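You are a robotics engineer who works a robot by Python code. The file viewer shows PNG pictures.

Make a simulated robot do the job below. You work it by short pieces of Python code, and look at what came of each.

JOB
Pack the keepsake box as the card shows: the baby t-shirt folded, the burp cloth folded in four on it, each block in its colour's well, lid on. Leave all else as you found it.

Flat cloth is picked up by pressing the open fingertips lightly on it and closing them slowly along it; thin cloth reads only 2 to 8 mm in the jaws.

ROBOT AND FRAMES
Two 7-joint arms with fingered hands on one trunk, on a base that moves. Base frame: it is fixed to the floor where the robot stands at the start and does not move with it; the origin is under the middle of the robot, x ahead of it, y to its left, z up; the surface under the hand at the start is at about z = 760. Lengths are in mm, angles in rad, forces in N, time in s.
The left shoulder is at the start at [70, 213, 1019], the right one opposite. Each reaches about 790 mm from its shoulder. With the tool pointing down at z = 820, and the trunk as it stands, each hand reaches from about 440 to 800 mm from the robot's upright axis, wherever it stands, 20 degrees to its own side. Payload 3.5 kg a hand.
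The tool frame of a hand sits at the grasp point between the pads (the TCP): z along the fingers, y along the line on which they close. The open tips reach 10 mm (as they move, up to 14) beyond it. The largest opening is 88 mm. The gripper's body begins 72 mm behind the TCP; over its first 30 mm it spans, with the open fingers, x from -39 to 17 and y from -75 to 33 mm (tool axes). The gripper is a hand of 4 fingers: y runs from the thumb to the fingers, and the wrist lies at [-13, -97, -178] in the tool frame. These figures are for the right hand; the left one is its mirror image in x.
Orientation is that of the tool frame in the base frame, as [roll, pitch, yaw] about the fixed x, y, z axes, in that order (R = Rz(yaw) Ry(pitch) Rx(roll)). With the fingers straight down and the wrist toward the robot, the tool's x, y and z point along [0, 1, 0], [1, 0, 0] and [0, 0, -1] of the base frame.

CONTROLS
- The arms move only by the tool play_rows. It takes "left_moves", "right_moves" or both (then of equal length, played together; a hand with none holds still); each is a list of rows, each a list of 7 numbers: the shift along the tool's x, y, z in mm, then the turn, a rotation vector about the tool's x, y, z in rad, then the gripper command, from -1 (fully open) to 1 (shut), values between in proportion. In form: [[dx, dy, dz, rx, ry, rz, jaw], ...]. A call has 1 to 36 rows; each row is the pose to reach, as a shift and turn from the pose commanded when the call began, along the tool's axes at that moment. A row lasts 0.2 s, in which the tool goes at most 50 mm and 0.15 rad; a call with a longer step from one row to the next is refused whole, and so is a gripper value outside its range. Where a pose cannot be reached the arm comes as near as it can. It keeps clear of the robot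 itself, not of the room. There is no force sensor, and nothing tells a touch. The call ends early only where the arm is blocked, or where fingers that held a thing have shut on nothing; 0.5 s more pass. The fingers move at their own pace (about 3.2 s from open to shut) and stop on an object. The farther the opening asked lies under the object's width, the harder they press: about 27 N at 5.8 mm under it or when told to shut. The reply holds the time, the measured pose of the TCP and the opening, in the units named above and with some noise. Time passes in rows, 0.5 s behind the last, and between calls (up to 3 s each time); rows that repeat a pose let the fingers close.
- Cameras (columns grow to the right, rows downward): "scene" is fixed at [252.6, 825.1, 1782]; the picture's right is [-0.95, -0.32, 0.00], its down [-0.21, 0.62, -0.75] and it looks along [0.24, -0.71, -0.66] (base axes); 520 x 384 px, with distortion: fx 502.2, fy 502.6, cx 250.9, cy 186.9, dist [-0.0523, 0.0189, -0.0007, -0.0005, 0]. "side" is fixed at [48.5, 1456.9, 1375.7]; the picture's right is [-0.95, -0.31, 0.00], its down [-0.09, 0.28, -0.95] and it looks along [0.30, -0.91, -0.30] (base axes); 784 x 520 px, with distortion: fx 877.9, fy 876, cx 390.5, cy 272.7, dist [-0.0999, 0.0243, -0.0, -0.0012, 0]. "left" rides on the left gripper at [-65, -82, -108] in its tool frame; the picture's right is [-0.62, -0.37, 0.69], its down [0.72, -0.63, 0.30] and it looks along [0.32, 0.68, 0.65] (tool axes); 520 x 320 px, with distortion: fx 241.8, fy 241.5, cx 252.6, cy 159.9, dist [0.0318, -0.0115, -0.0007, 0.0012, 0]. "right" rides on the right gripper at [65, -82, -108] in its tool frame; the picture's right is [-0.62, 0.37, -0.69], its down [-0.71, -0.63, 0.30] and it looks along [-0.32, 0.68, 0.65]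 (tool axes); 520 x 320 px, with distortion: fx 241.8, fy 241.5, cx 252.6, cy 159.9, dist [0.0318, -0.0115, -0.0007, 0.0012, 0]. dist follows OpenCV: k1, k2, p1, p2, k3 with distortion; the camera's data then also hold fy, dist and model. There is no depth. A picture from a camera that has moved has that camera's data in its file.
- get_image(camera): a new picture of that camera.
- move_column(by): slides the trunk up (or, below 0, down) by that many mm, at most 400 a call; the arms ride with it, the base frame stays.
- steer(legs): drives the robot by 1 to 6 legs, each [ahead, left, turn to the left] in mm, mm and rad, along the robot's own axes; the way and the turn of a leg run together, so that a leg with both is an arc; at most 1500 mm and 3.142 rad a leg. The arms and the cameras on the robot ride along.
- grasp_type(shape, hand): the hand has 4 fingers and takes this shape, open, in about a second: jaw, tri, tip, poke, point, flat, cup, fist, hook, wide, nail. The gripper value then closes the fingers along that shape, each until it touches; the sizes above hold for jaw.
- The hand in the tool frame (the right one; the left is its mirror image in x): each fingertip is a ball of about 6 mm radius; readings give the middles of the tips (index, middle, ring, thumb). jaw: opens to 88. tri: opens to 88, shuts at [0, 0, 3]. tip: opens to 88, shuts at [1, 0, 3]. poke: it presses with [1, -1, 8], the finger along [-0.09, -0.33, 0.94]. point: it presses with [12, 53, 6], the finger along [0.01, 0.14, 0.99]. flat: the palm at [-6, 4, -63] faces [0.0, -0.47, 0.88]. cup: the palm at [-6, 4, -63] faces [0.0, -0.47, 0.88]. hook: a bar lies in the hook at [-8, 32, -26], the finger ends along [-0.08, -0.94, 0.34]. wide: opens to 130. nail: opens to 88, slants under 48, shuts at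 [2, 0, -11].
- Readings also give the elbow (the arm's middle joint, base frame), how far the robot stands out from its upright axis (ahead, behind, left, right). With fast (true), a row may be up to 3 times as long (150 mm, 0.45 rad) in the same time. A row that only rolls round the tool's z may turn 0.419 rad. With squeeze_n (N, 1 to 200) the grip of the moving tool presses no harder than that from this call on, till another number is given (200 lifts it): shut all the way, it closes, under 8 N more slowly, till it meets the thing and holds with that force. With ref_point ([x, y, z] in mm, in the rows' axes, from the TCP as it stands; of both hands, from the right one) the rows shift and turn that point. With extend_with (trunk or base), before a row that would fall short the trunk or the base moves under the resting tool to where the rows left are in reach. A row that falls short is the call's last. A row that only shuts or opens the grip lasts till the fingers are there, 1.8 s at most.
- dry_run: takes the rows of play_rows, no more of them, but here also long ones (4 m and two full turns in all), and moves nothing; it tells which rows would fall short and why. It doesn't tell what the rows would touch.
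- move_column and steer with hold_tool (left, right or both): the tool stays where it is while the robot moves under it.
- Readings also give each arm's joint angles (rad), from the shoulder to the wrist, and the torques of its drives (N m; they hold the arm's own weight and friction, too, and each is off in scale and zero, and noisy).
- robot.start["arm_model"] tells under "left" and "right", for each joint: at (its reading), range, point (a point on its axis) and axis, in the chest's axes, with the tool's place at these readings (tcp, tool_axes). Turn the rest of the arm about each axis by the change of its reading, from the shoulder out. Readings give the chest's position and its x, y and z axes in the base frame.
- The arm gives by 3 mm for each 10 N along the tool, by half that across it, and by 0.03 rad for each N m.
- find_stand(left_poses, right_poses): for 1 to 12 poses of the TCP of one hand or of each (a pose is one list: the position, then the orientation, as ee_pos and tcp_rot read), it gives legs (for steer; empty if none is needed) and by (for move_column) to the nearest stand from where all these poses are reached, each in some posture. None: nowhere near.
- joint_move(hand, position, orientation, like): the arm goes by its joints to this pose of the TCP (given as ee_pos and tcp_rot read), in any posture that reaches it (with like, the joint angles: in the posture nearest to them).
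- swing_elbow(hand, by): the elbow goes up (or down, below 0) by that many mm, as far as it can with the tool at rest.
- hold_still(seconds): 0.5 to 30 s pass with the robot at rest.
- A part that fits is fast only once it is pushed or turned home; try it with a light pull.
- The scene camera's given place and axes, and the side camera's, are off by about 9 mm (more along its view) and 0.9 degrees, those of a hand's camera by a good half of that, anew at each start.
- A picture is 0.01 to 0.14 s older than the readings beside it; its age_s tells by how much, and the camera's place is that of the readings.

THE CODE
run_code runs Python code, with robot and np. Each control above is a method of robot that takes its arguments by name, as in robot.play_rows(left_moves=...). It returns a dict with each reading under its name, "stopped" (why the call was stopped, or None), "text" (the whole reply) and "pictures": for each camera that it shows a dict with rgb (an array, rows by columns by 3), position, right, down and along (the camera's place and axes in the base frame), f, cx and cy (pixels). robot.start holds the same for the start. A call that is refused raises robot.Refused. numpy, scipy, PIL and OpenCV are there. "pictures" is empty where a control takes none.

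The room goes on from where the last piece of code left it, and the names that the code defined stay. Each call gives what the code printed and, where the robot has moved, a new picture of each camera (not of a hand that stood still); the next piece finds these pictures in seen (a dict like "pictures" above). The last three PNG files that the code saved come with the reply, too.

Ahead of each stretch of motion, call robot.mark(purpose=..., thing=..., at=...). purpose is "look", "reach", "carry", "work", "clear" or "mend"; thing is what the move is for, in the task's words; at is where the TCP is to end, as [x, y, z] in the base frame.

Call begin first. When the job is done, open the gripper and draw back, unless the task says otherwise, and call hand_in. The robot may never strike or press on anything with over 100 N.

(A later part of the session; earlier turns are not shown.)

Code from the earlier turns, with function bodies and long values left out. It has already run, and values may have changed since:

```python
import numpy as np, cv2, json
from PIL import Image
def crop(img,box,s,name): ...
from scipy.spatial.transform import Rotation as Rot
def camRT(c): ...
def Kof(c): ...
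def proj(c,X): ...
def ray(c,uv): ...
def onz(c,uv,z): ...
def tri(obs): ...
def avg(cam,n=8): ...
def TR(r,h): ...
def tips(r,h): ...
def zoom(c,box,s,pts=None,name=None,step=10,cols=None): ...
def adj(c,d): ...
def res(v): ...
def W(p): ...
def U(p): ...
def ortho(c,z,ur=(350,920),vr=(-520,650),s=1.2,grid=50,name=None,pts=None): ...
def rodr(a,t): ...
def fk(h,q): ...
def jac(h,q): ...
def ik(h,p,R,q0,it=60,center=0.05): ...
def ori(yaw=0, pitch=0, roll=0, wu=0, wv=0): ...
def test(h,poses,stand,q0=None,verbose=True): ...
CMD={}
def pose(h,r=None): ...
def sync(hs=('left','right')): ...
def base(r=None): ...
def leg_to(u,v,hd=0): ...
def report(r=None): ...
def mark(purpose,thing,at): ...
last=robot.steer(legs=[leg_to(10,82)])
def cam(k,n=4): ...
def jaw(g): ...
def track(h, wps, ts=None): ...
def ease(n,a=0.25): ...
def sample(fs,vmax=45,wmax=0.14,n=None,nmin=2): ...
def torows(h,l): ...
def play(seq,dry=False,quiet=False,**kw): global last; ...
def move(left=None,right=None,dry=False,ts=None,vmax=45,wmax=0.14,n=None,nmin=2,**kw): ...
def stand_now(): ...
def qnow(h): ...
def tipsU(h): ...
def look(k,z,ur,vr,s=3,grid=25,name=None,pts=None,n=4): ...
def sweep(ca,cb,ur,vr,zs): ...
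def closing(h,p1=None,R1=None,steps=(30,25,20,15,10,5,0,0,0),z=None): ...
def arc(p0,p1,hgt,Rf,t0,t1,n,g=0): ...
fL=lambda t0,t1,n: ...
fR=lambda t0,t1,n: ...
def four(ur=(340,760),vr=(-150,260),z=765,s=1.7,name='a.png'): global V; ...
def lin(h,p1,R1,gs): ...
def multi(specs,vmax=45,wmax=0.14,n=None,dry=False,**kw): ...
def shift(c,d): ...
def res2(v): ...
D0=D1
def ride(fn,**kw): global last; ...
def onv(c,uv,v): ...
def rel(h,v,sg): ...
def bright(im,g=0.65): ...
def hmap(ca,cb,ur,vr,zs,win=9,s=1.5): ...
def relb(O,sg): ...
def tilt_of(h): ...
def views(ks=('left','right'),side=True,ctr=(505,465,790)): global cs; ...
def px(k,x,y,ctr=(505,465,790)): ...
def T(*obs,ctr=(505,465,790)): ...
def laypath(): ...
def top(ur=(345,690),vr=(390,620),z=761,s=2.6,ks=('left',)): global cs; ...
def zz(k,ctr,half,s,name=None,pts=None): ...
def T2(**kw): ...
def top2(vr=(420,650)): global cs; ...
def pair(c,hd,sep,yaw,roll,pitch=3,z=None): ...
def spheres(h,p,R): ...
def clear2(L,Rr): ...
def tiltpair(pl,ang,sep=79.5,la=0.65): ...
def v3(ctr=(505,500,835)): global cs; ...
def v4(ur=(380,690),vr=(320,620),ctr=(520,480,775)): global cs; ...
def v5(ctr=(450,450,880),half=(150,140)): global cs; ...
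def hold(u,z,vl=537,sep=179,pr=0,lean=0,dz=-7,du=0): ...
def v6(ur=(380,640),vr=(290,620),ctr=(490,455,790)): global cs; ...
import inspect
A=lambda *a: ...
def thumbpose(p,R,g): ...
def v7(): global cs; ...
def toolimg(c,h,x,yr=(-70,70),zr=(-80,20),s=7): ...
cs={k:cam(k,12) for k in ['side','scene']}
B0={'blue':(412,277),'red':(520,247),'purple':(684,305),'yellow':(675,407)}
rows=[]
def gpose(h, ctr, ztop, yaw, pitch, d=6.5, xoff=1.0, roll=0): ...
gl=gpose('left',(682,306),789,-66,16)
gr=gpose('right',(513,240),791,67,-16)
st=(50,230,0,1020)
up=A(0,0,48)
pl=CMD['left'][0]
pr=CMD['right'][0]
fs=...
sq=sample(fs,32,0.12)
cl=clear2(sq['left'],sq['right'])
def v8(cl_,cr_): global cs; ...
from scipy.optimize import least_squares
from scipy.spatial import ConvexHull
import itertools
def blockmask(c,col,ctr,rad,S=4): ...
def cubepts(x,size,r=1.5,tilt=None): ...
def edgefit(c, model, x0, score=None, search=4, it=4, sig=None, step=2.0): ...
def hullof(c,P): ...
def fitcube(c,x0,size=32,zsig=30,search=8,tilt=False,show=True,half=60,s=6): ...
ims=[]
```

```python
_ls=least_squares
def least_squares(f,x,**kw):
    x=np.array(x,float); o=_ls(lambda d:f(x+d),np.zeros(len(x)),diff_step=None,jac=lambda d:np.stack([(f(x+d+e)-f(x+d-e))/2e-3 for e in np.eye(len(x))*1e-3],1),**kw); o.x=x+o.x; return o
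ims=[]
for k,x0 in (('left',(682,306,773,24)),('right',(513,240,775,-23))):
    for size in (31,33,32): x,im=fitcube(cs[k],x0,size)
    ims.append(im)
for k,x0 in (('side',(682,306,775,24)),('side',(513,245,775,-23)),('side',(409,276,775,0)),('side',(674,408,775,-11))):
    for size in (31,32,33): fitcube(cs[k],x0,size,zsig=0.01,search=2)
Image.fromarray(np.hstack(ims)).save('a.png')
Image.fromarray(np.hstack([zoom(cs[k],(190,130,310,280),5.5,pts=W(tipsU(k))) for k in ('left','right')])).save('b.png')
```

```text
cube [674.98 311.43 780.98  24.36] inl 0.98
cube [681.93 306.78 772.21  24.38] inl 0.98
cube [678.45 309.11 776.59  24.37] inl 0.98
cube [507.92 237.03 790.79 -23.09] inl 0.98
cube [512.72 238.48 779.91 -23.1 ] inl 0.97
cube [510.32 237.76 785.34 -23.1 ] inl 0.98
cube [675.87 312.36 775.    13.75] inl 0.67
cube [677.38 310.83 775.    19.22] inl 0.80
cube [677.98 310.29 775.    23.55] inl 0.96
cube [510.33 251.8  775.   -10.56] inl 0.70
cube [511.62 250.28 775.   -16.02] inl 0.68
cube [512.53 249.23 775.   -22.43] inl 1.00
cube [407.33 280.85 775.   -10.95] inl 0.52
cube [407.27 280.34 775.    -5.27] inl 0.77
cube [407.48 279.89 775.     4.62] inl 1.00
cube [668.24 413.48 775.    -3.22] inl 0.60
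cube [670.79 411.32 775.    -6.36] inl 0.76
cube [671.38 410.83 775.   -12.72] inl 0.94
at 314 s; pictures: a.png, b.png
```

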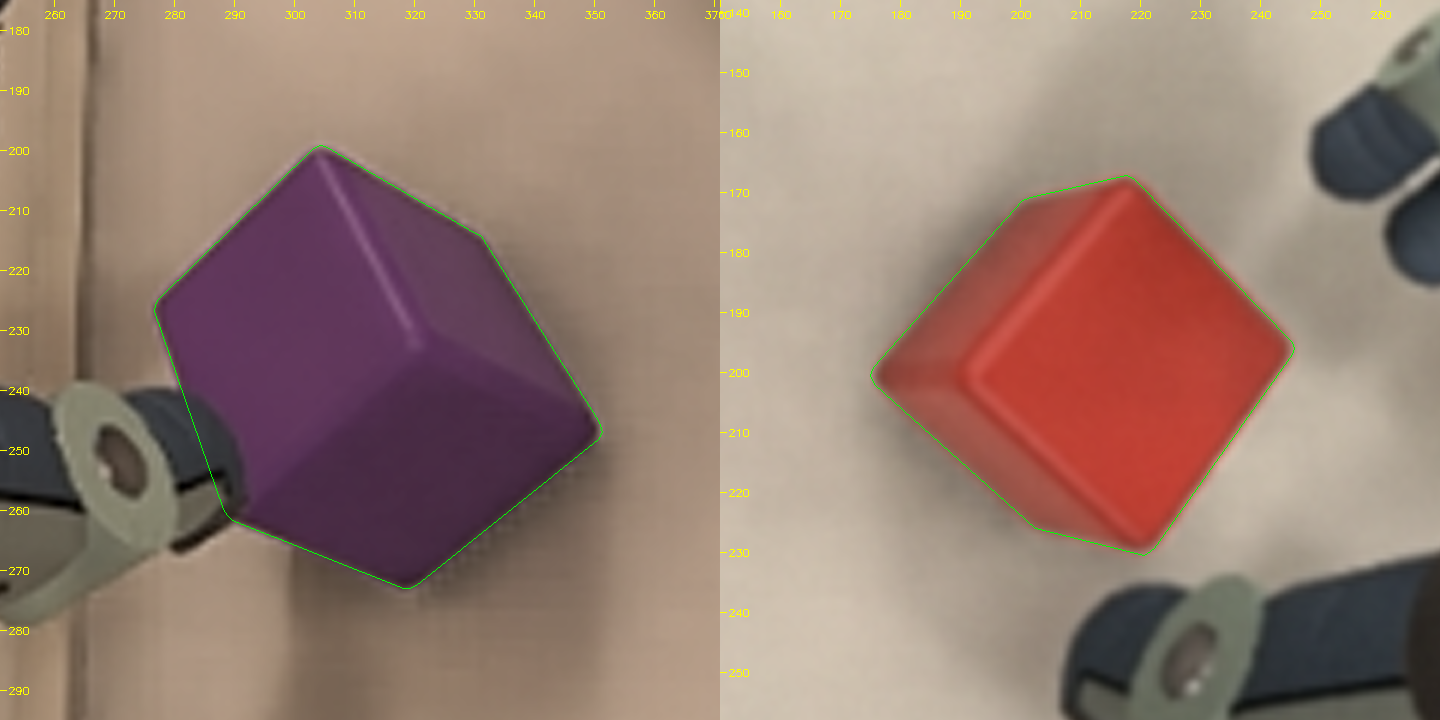

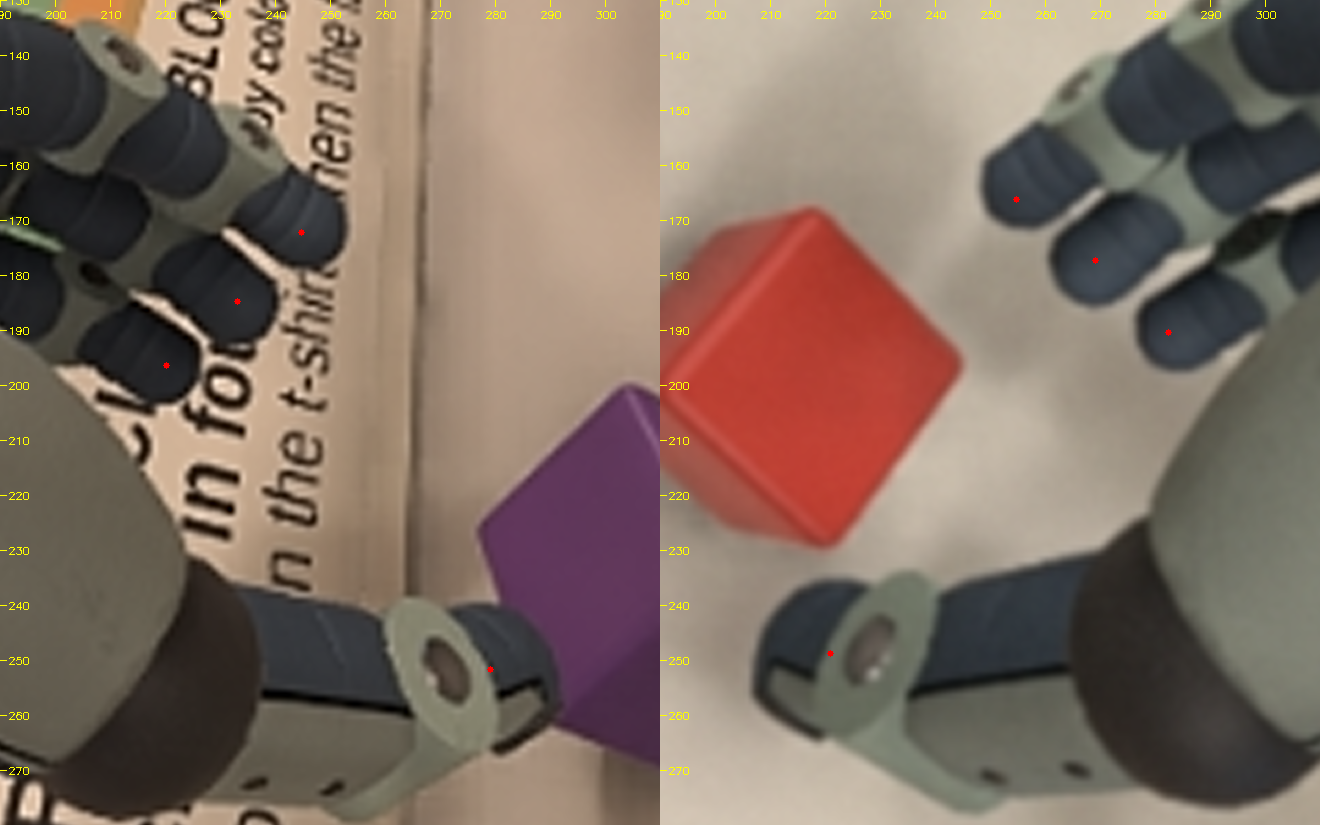

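```python
def gpose(h,ctr,ztop,yaw,pitch,d=6.5,xoff=1.0,roll=0):
    R=ori(yaw,pitch,roll); sg=1 if h=='right' else -1
    mid=A(ctr[0],ctr[1],ztop-d-22.2*np.tan(np.radians(abs(pitch))))
    return mid-R@A(sg*xoff,0,3.2),R
gl=gpose('left',(682.5,306.4),788,-65.6,16); gr=gpose('right',(513.9,238.9+1.5),793.5,66.9,-16)
mark('reach','purple block and red block',gr[0])
C1={k:cs[k] for k in cs}
move(left=[(gl[0],gl[1],48)],right=[(gr[0],gr[1],48)],vmax=16)
v8((682,306,780),(513,243,780))
ims=[]
for k,x0 in (('left',(682,306.8,772,24.4)),('right',(513.9,238.9,777,-23))):
    for size in (33,33.5,34):
        print(k,size); fitcube(C1[k],x0,size,search=4); x,im=fitcube(cs[k],x0,size,search=4,half=70,s=5.5)
    ims.append(im)
Image.fromarray(np.hstack(ims)).save('a.png')
print(tipsU('left').round(1)); print(tipsU('right').round(1))
```

```text
rows 4
t 315.2 stopped None base [ 49.62  229.409  -0.007] chest z 1019.4
left [682.2 307.6 779.8] meas-cmd [-0.8 -0.   1.6] rot 0.009 gap 48.3 
   q [ 1.82  0.43  0.71  1.2  -0.13 -0.51 -1.36] tau [16.27, -1.46, 4.82, -2.17, -1.3, 0.14, -0.01] 
   tips [[-4.7, 30.0, 2.6], [9.6, 30.2, 3.4], [23.1, 29.5, 1.0], [0.0, -30.8, 3.2]]
right [516.  238.  784.4] meas-cmd [ 0.9 -2.8  0.7] rot 0.005 gap 48.5 
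   q [ 2.08  0.16  0.93  1.7   0.6  -0.28 -1.1 ] tau [14.72, 1.28, 5.25, -2.57, -0.5, 0.17, 0.1] 
   tips [[5.7, 30.1, 4.3], [-9.2, 29.7, 2.6], [-22.8, 29.9, 0.6], [0.5, -31.2, 3.3]]
left 33
cube [681.93 306.78 772.21  24.38] inl 0.98
cube [681.78 306.72 772.14  24.14] inl 0.91
left 33.5
cube [683.67 305.62 770.02  24.39] inl 0.98
cube [683.5  305.56 770.72  24.14] inl 0.91
left 34
cube [685.4  304.46 767.83  24.39] inl 0.98
cube [685.22 304.38 769.29  24.13] inl 0.91
right 33
cube [512.72 238.48 779.91 -23.1 ] inl 0.97
cube [512.73 238.87 779.33 -23.3 ] inl 0.88
right 33.5
cube [513.92 238.84 777.2  -23.1 ] inl 0.96
cube [513.91 239.23 777.3  -23.31] inl 0.88
right 34
cube [515.11 239.2  774.48 -23.1 ] inl 0.96
cube [515.09 239.59 775.27 -23.3 ] inl 0.88
[[690.1 278.6 785.3]
 [703.3 284.2 784.7]
 [715.  290.9 786.9]
 [670.4 333.8 768.4]]
[[521.8 265.8 772.1]
 [535.5 260.  773.8]
 [548.3 255.3 775.7]
 [503.4 209.8 789.7]]
at 315 s; pictures: scene, right, left, side, b.png, a.png
```

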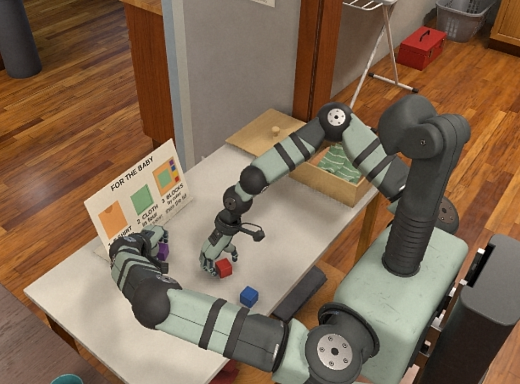

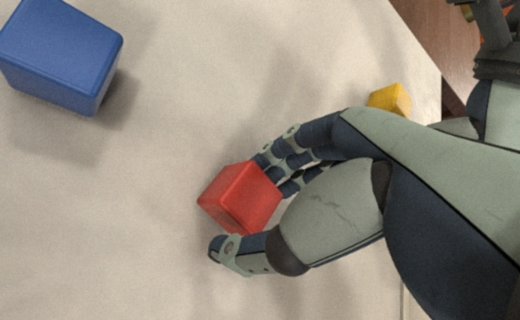

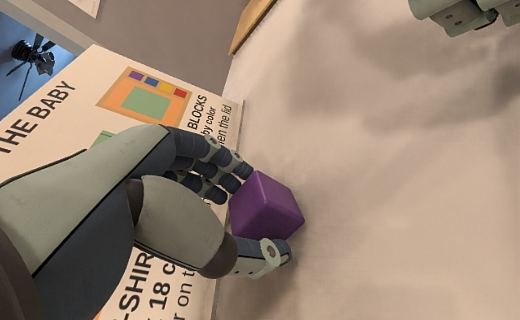

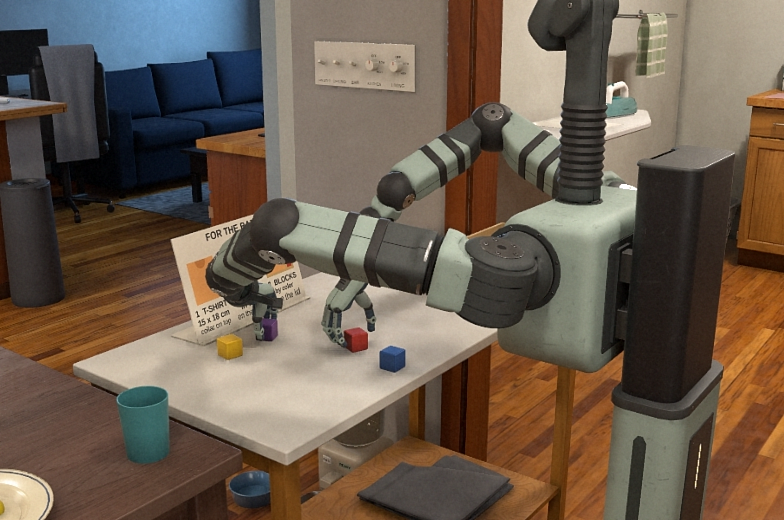

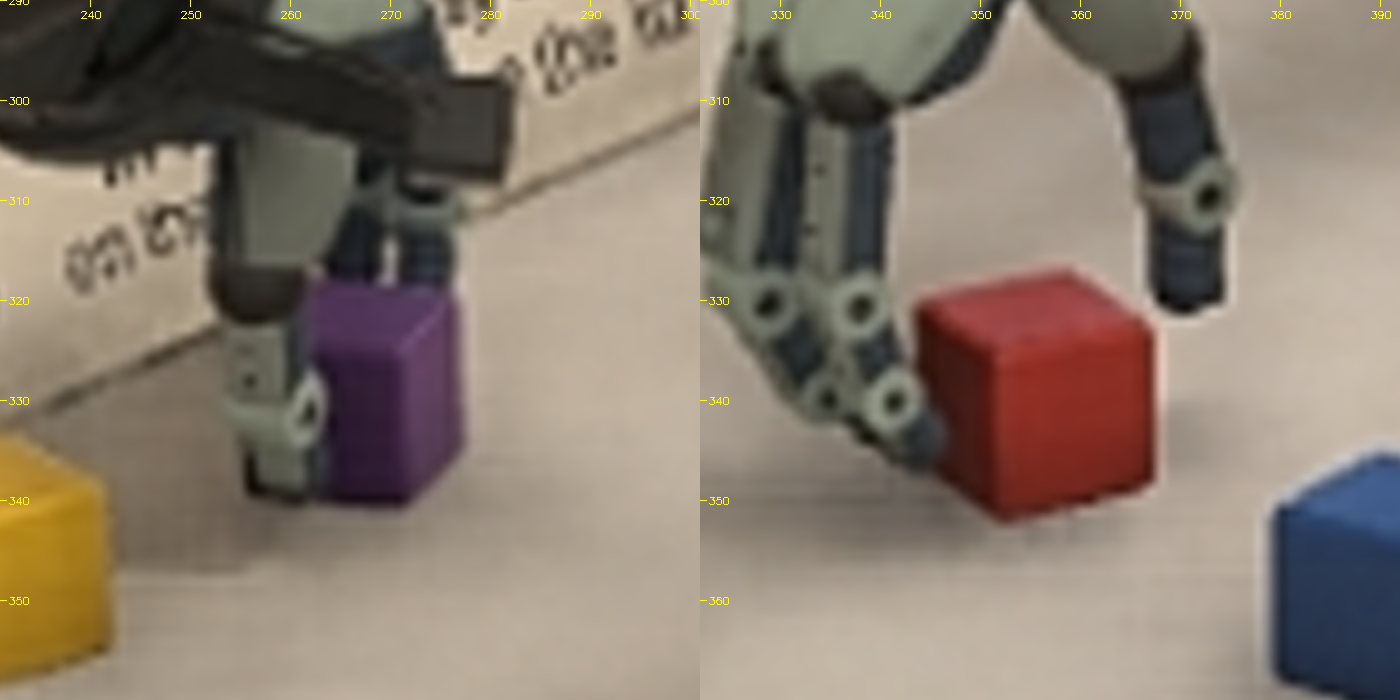

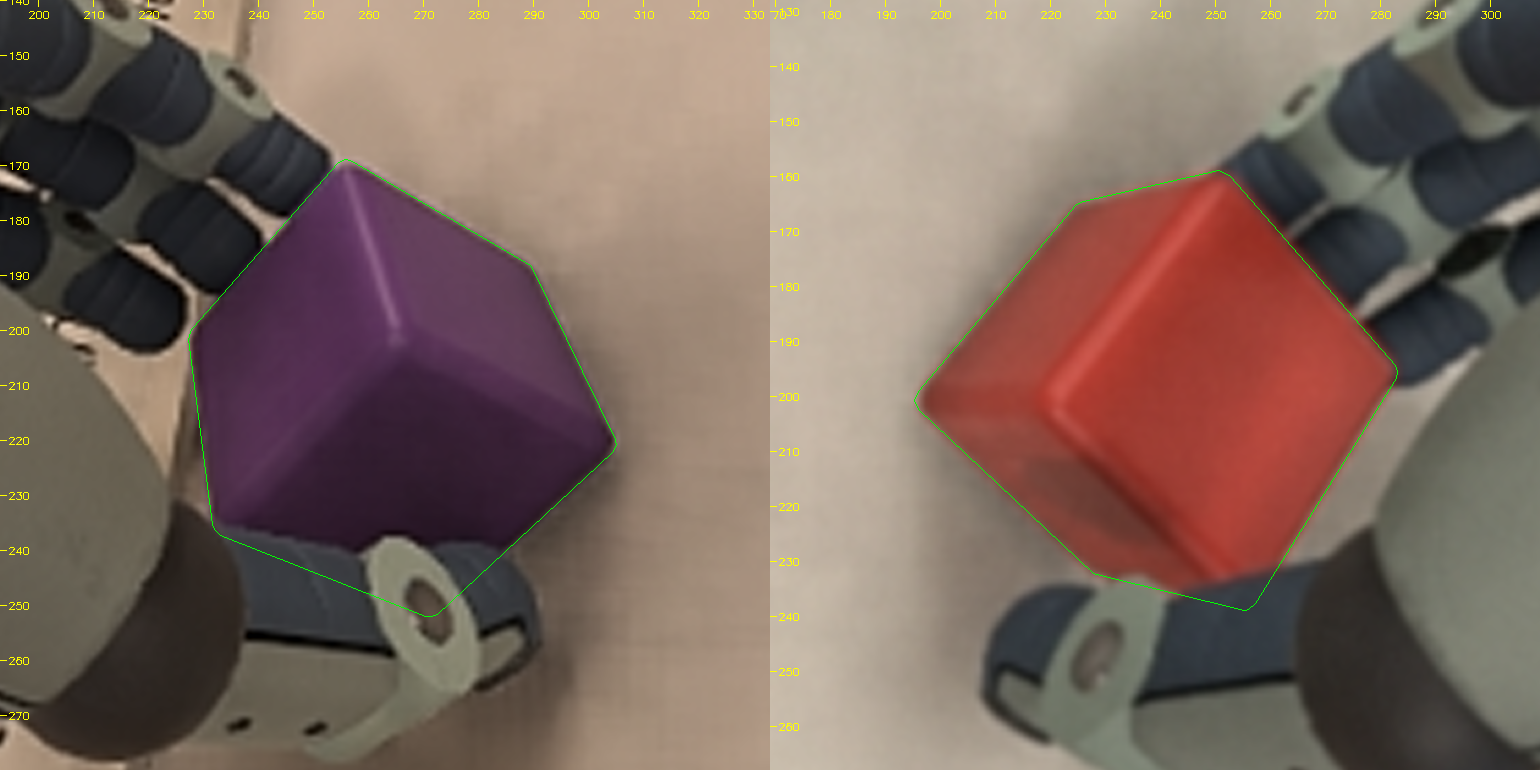

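```python
xs,_=fitcube(cs['side'],(512.5,249.2,775,-23),33.3,zsig=0.01,search=2)
offR=xs[:3]-A(513.8,239.1,777.5); offL=A(678,310.3,775)-A(681.9,306.8,772.2); print(offR,offL)
ims=[]
for h,off,ctr in (('left',offL,(682,306,785)),('right',offR,(513,243,785))):
    t=tipsU(h)+off; pp=proj(cs['side'],W(A(*ctr)[None]))[0]; box=(int(pp[0]-28),int(pp[1]-28),int(pp[0]+28),int(pp[1]+28)); s=13
    im=zoom(cs['side'],box,s)
    for p in t:
        q=proj(cs['side'],W(p[None]))[0]; dist=np.linalg.norm(W(p)-cs['side']['position'])
        cv2.circle(im,tuple(np.round((q-box[:2])*s).astype(int)),int(6*878/dist*s),(0,255,0),1)
    ims.append(im)
Image.fromarray(np.hstack(ims)).save('a.png')
```

```text
cube [512.49 249.12 775.   -24.64] inl 0.92
[-1.312 10.019 -2.5  ] [-3.9  3.5  2.8]
at 315 s; pictures: a.png
```

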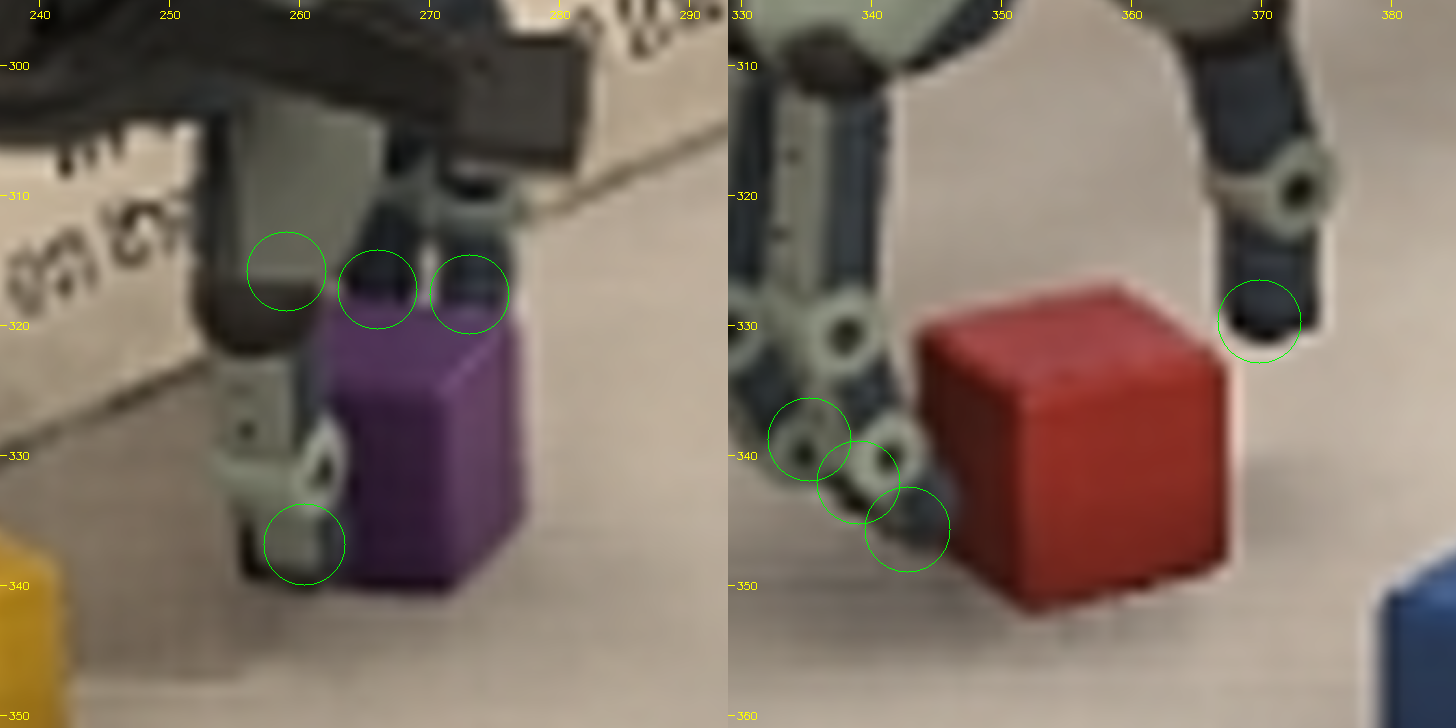

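```python
pl=gl[0]+A(0.3,0,-1.5); pr=gr[0]+A(0,1,-2.8)
play({'left':[(pl,gl[1],g) for g in (44,39,34,30,26,26,26)],'right':[(pr,gr[1],g) for g in (44,39,34,30,26,26,26)]},squeeze_n=12)
if last['left_finger_gap']>28 and last['right_finger_gap']>28:
    mark('carry','purple block and red block',pr+A(0,0,50))
    move(left=[(pl+A(-3,0,50),gl[1],26)],right=[(pr+A(0,0,50),gr[1],26)],vmax=18)
    v8(pl+A(0,0,48),pr+A(0,0,48))
```

```text
rows 7
t 316.9 stopped None base [ 49.62  229.409  -0.007] chest z 1019.4
left [682.5 307.8 778.8] meas-cmd [-0.9  0.1  2.1] rot 0.007 gap 33.4 
   q [ 1.82  0.43  0.71  1.19 -0.13 -0.51 -1.36] tau [16.7, -1.56, 4.8, -2.63, -1.25, 0.15, 0.04] 
   tips [[-5.2, 22.3, 2.9], [9.7, 22.9, 2.5], [23.3, 17.0, 1.2], [-0.2, -20.5, 1.9]]
right [515.9 238.9 781.3] meas-cmd [ 0.8 -2.9  0.4] rot 0.005 gap 31.5 
   q [ 2.08  0.16  0.92  1.7   0.6  -0.27 -1.1 ] tau [14.58, 1.27, 5.11, -2.39, -0.36, 0.07, 0.02] 
   tips [[5.7, 23.0, 3.3], [-9.1, 23.2, 2.6], [-22.7, 17.9, -0.3], [0.4, -20.2, 1.6]]
rows 4
t 318.2 stopped None base [ 49.62  229.409  -0.007] chest z 1019.6
left [679.1 307.7 828.4] meas-cmd [-1.2  0.1  1.7] rot 0.008 gap 33.1 
   q [ 1.92  0.47  0.76  1.26 -0.04 -0.54 -1.35] tau [15.99, -2.28, 5.45, -2.64, -1.25, 0.06, 0.02] 
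   tips [[-5.2, 22.3, 2.9], [9.7, 22.9, 2.5], [23.3, 17.0, 1.2], [-0.2, -20.5, 1.9]]
right [515.9 239.4 830.9] meas-cmd [ 0.7 -2.4 -0. ] rot 0.005 gap 31.3 
   q [ 2.18  0.18  0.96  1.7   0.63 -0.38 -1.07] tau [15.36, 1.45, 5.23, -3.14, -0.42, 0.05, -0.01] 
   tips [[5.7, 23.0, 3.3], [-9.1, 23.2, 2.6], [-22.7, 17.9, -0.3], [0.4, -20.2, 1.6]]
at 318 s; pictures: scene, right, left, side, a.png, b.png
```

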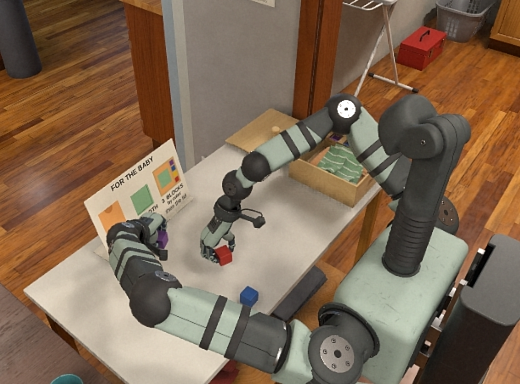

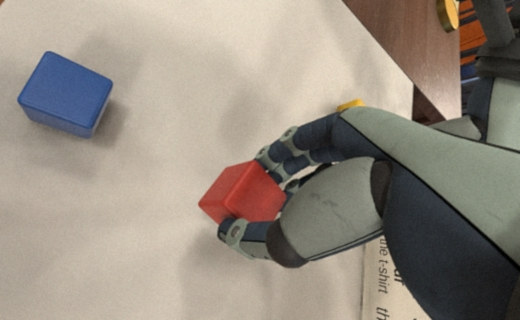

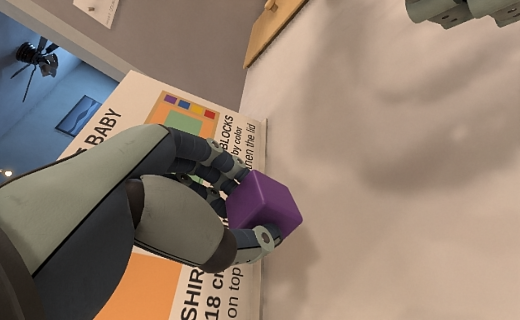

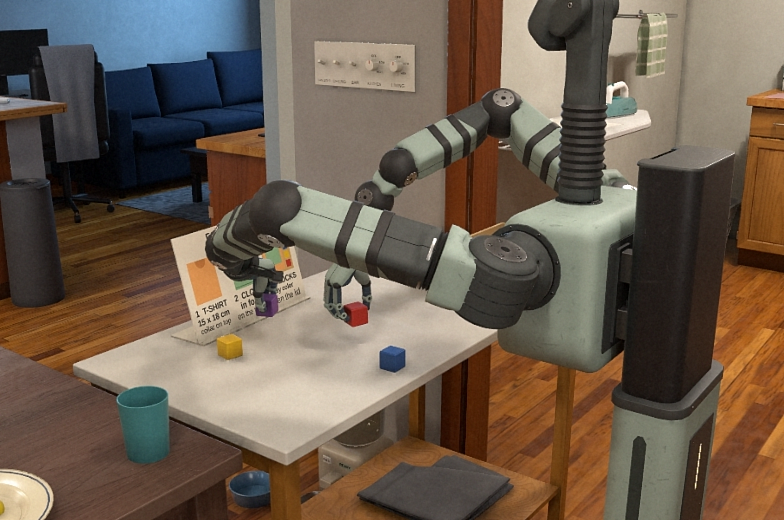

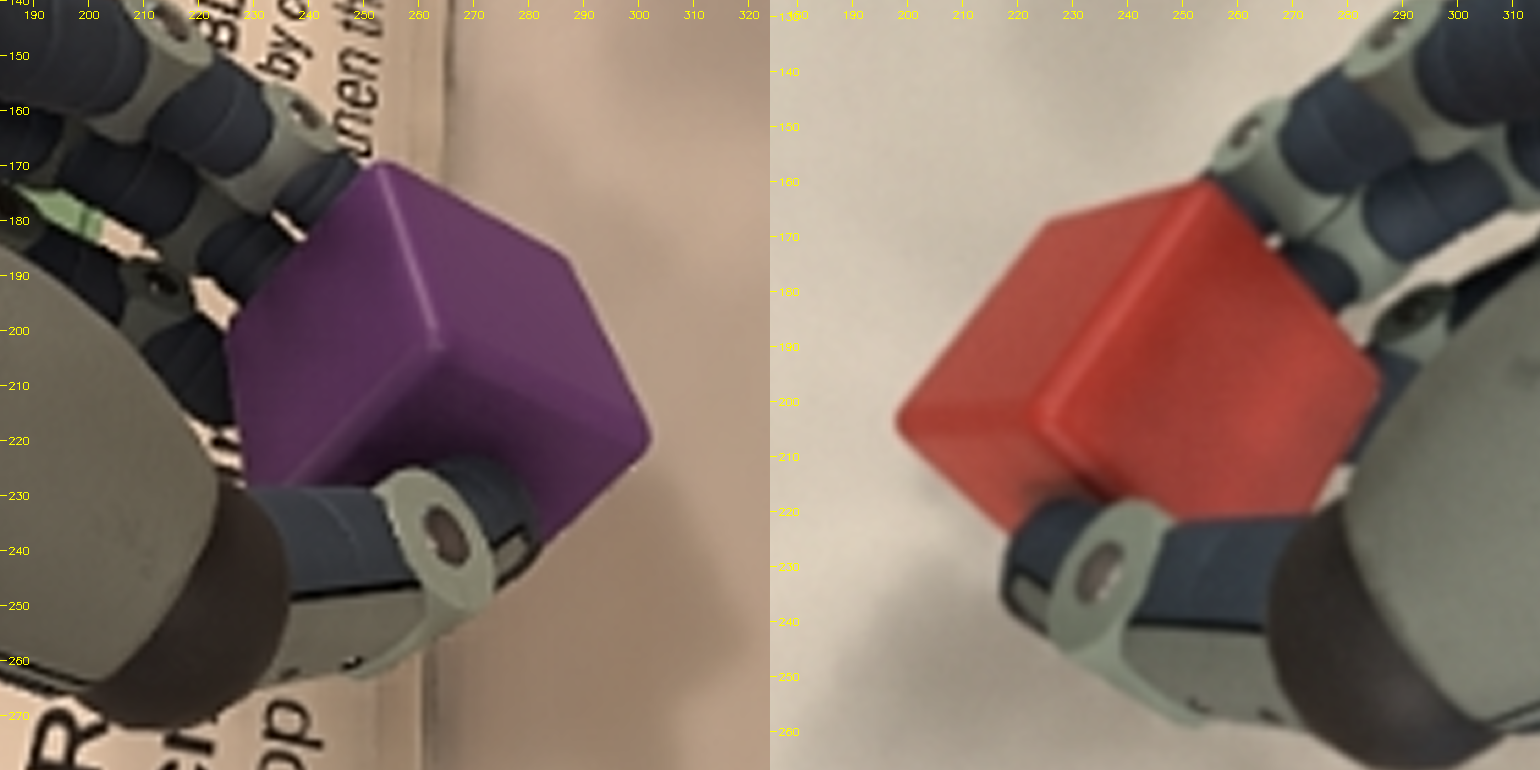

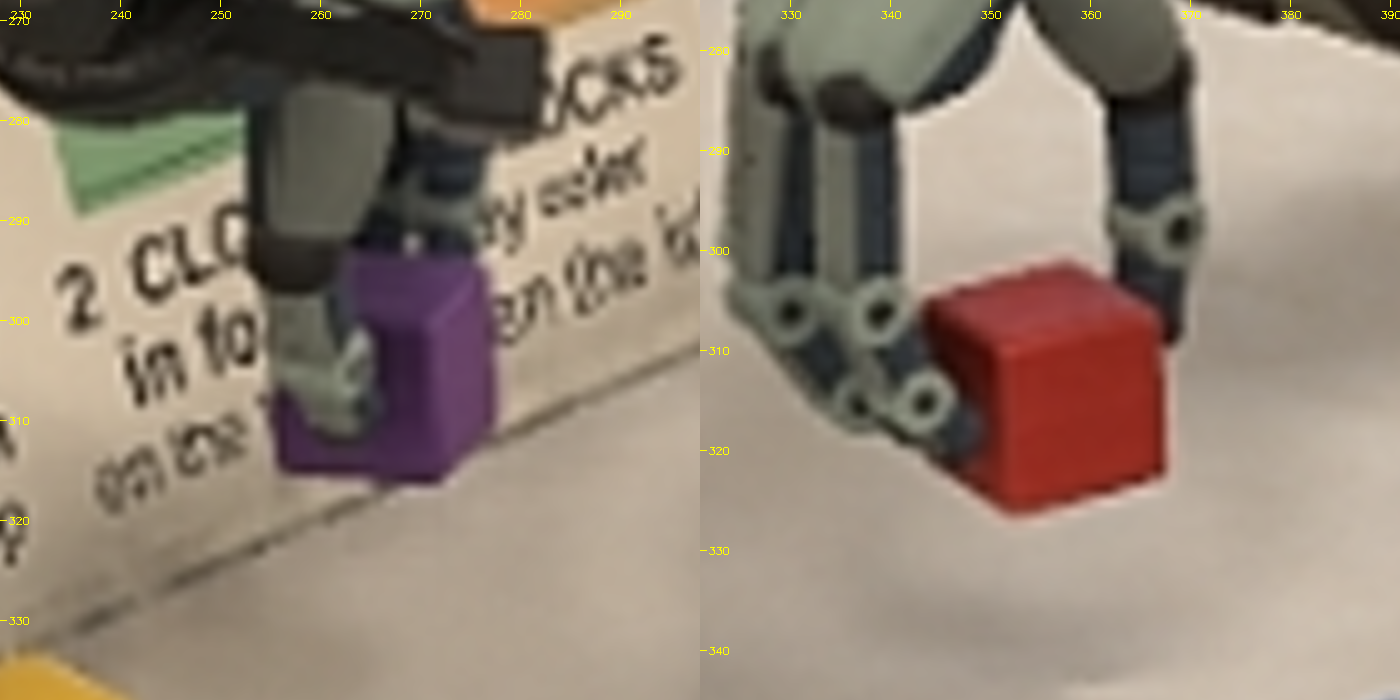

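```python
SZ={'left':33.0,'right':33.4}
def inhand(h,x0):
    x,im=fitcube(cs[h],x0,SZ[h],search=4,tilt=True,half=70,s=5.5)
    Rb=Rot.from_rotvec([x[4],x[5],0]).as_matrix()@Rot.from_euler('z',x[3],degrees=True).as_matrix()
    p,R=pose(h); print(h,'tilt deg',np.degrees(x[4:6]).round(1),'in tool',(R.T@(x[:3]-p)).round(1))
    return (R.T@(x[:3]-p),R.T@Rb),im
IH={}
IH['left'],i1=inhand('left',(679,307,822.5,24.2)); IH['right'],i2=inhand('right',(514,240,827,-23.2))
Image.fromarray(np.hstack([i1,i2])).save('a.png')
def placepose(h,ctr,byaw):
    t,Rtb=IH[h]; R=Rot.from_euler('z',byaw,degrees=True).as_matrix()@Rtb.T
    return np.array(ctr,float)-R@t,R
PL=placepose('left',(568,-403,816),90); PR=placepose('right',(404,-410,819),0)
print(PL[0],PR[0]); print(PL[1].round(2)); print(PR[1].round(2))
for st in ((0,-330,0,1020),(0,-370,0,1020),(30,-370,0,1020),(0,-300,-15,1020)):
    print(st); test('left',[(PL[0]+A(0,0,50),PL[1]),PL],st,qnow('left')); test('right',[(PR[0]+A(0,0,50),PR[1]),PR],st,qnow('right'))
print(clear2([PL],[PR]))
```

```text
cube [678.68 307.38 822.71  23.64  -0.05  -0.  ] inl 0.84
left tilt deg [-2.6 -0.1] in tool [-0.6 -1.4  5.5]
cube [513.54 239.78 827.7  -23.27  -0.05   0.02] inl 0.81
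right tilt deg [-3.1  1.3] in tool [2.3 0.3 3.2]
[ 568.143 -402.559  821.7  ] [ 406.274 -409.572  822.228]
[[-0.01  0.97  0.23]
 [ 1.    0.01  0.02]
 [ 0.02  0.23 -0.97]]
[[-1.    0.    0.  ]
 [ 0.    0.98 -0.22]
 [-0.   -0.22 -0.98]]
(0, -330, 0, 1020)
left [ 568. -403.  872.] err 0.0 0.000 q [ 2.09 -0.19  1.1   1.41  1.15  0.28  0.04] marg 0.21 j2 elbow [ 320. -197. 1152.]
left [ 568. -403.  822.] err 0.0 0.000 q [ 1.94 -0.18  1.12  1.39  1.16  0.42  0.02] marg 0.22 j2 elbow [ 338. -196. 1112.]
right [ 406. -410.  872.] err 0.0 0.000 q [ 2.34  0.53  0.92  2.    0.62 -0.54 -1.52] marg 0.51 j4 elbow [ 269. -673. 1194.]
right [ 406. -410.  822.] err 0.0 0.000 q [ 2.22  0.53  0.89  2.01  0.59 -0.41 -1.57] marg 0.50 j4 elbow [ 290. -671. 1169.]
(0, -370, 0, 1020)
left [ 568. -403.  872.] err 0.0 0.000 q [ 2.16 -0.09  1.02  1.57  1.07  0.28  0.09] marg 0.31 j2 elbow [ 317. -208. 1172.]
left [ 568. -403.  822.] err 0.0 0.000 q [ 2.03 -0.1   1.01  1.55  1.07  0.4   0.09] marg 0.31 j2 elbow [ 335. -209. 1136.]
right [ 406. -410.  872.] err 0.0 0.000 q [ 2.31  0.42  0.98  1.95  0.6  -0.52 -1.44] marg 0.56 j4 elbow [ 284. -682. 1196.]
right [ 406. -410.  822.] err 0.0 0.000 q [ 2.19  0.41  0.95  1.97  0.57 -0.39 -1.48] marg 0.54 j4 elbow [ 304. -679. 1170.]
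(30, -370, 0, 1020)
left [ 568. -403.  872.] err 0.0 0.000 q [ 2.23 -0.11  1.01  1.71  1.09  0.27  0.23] marg 0.29 j2 elbow [ 335. -212. 1188.]
left [ 568. -403.  822.] err 0.0 0.000 q [ 2.09 -0.12  1.    1.69  1.11  0.4   0.24] marg 0.28 j2 elbow [ 356. -216. 1151.]
right [ 406. -410.  872.] err 0.0 0.000 q [ 2.32  0.47  1.02  2.08  0.62 -0.46 -1.37] marg 0.44 j4 elbow [ 308. -693. 1198.]
right [ 406. -410.  822.] err 0.0 0.000 q [ 2.2   0.45  0.99  2.09  0.6  -0.32 -1.42] marg 0.42 j4 elbow [ 330. -689. 1170.]
(0, -300, -15, 1020)
left [ 568. -403.  872.] err 0.0 0.000 q [ 2.26 -0.08  0.84  1.65  1.09  0.18  0.34] marg 0.33 j2 elbow [ 338. -215. 1192.]
left [ 568. -403.  822.] err 0.0 0.000 q [ 2.13 -0.09  0.82  1.63  1.1   0.29  0.38] marg 0.31 j2 elbow [ 356. -224. 1160.]
right [ 406. -410.  872.] err 0.0 0.000 q [ 2.27  0.25  0.96  1.76  0.52 -0.68 -1.63] marg 0.66 j2 elbow [ 222. -632. 1196.]
right [ 406. -410.  822.] err 0.0 0.000 q [ 2.16  0.24  0.93  1.78  0.51 -0.56 -1.67] marg 0.64 j2 elbow [ 241. -634. 1169.]
[-39]
at 318 s; pictures: a.png
```

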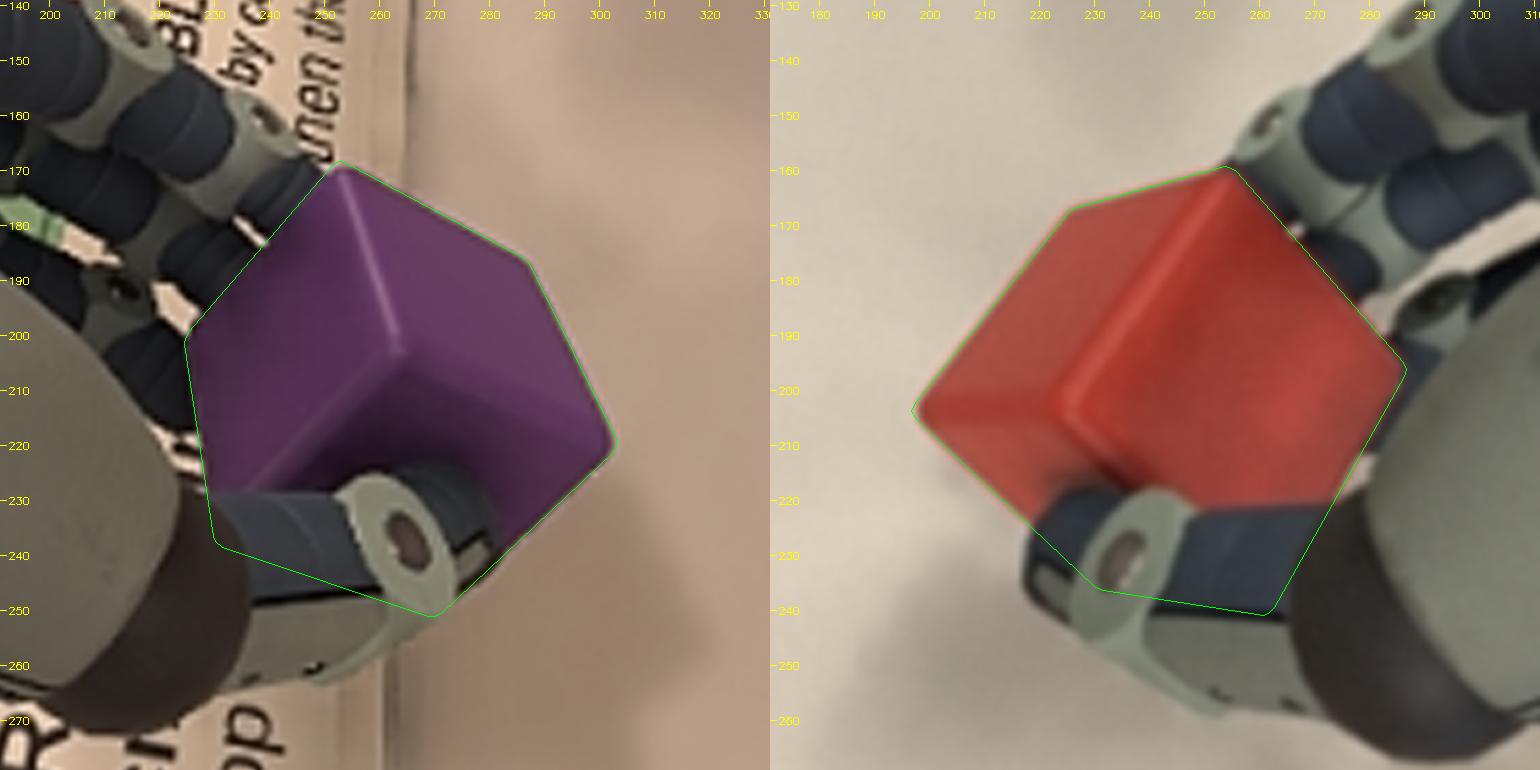

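```python
b=A(*base()[:2],0); tgt=A(0,-340,0)
R3=Rot.from_euler('x',-2.5,degrees=True).as_matrix()
PR=placepose('right',(404,-410,819),0); PR=(PR[0],R3@PR[1]); print(PR[1].round(2))
mark('carry','red block',(406,-410,888))
sq=sample({'right':track('right',[(A(406,-410,888)-tgt+b,PR[1],26)]),'left':track('left',[(A(585,-225,890)-tgt+b,ori(-40,16),26)])},25,0.12)
cl=clear2(sq['left'],sq['right']); print(cl); assert min(cl)>10
play(sq,quiet=True)
ride(robot.steer,legs=[leg_to(0,-340)])
cs={k:cam(k,10) for k in ['side','scene','left','right']}
Image.fromarray(np.vstack([cv2.resize(cs[k]['rgb'],None,fx=1.8,fy=1.8,interpolation=cv2.INTER_CUBIC) for k in ('left','right')])).save('b.png')
Image.fromarray(np.hstack([ortho(cs['right'],803,(350,520),(-460,-350),5,10),ortho(cs['left'],808,(380,600),(-400,-170),850/220,20)[:850]])).save('a.png')
```

```text
[[-1.    0.    0.  ]
 [ 0.    0.97 -0.26]
 [-0.   -0.26 -0.97]]
[65, 77, 89, 101, 114, 120]
t 323.3 stopped None base [   0.741 -345.194   -0.004] chest z 1019.6
left [ 583.7 -227.8  891.8] meas-cmd [-1.8 -1.2  1.6] rot 0.008 gap 30.1 
   q [ 2.28  0.67  0.72  1.81  0.23 -0.02 -1.04] tau [13.09, -3.23, 5.9, -2.67, -1.26, 0.29, -0.03] 
   tips [[-4.7, 22.3, 4.4], [9.7, 22.9, 2.5], [23.3, 17.0, 1.2], [0.4, -20.3, 2.0]]
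right [ 406.1 -414.5  887.8] meas-cmd [-0.1 -3.1 -0.7] rot 0.004 gap 32.2 
   q [ 2.41  0.48  0.93  2.    0.62 -0.58 -1.46] tau [12.76, -0.59, 5.33, -3.07, -0.46, -0.02, 0.04] 
   tips [[5.7, 23.0, 3.3], [-9.1, 23.2, 2.6], [-22.7, 17.9, -0.3], [0.4, -20.2, 1.6]]
at 323 s; pictures: scene, right, left, side, b.png, a.png
```

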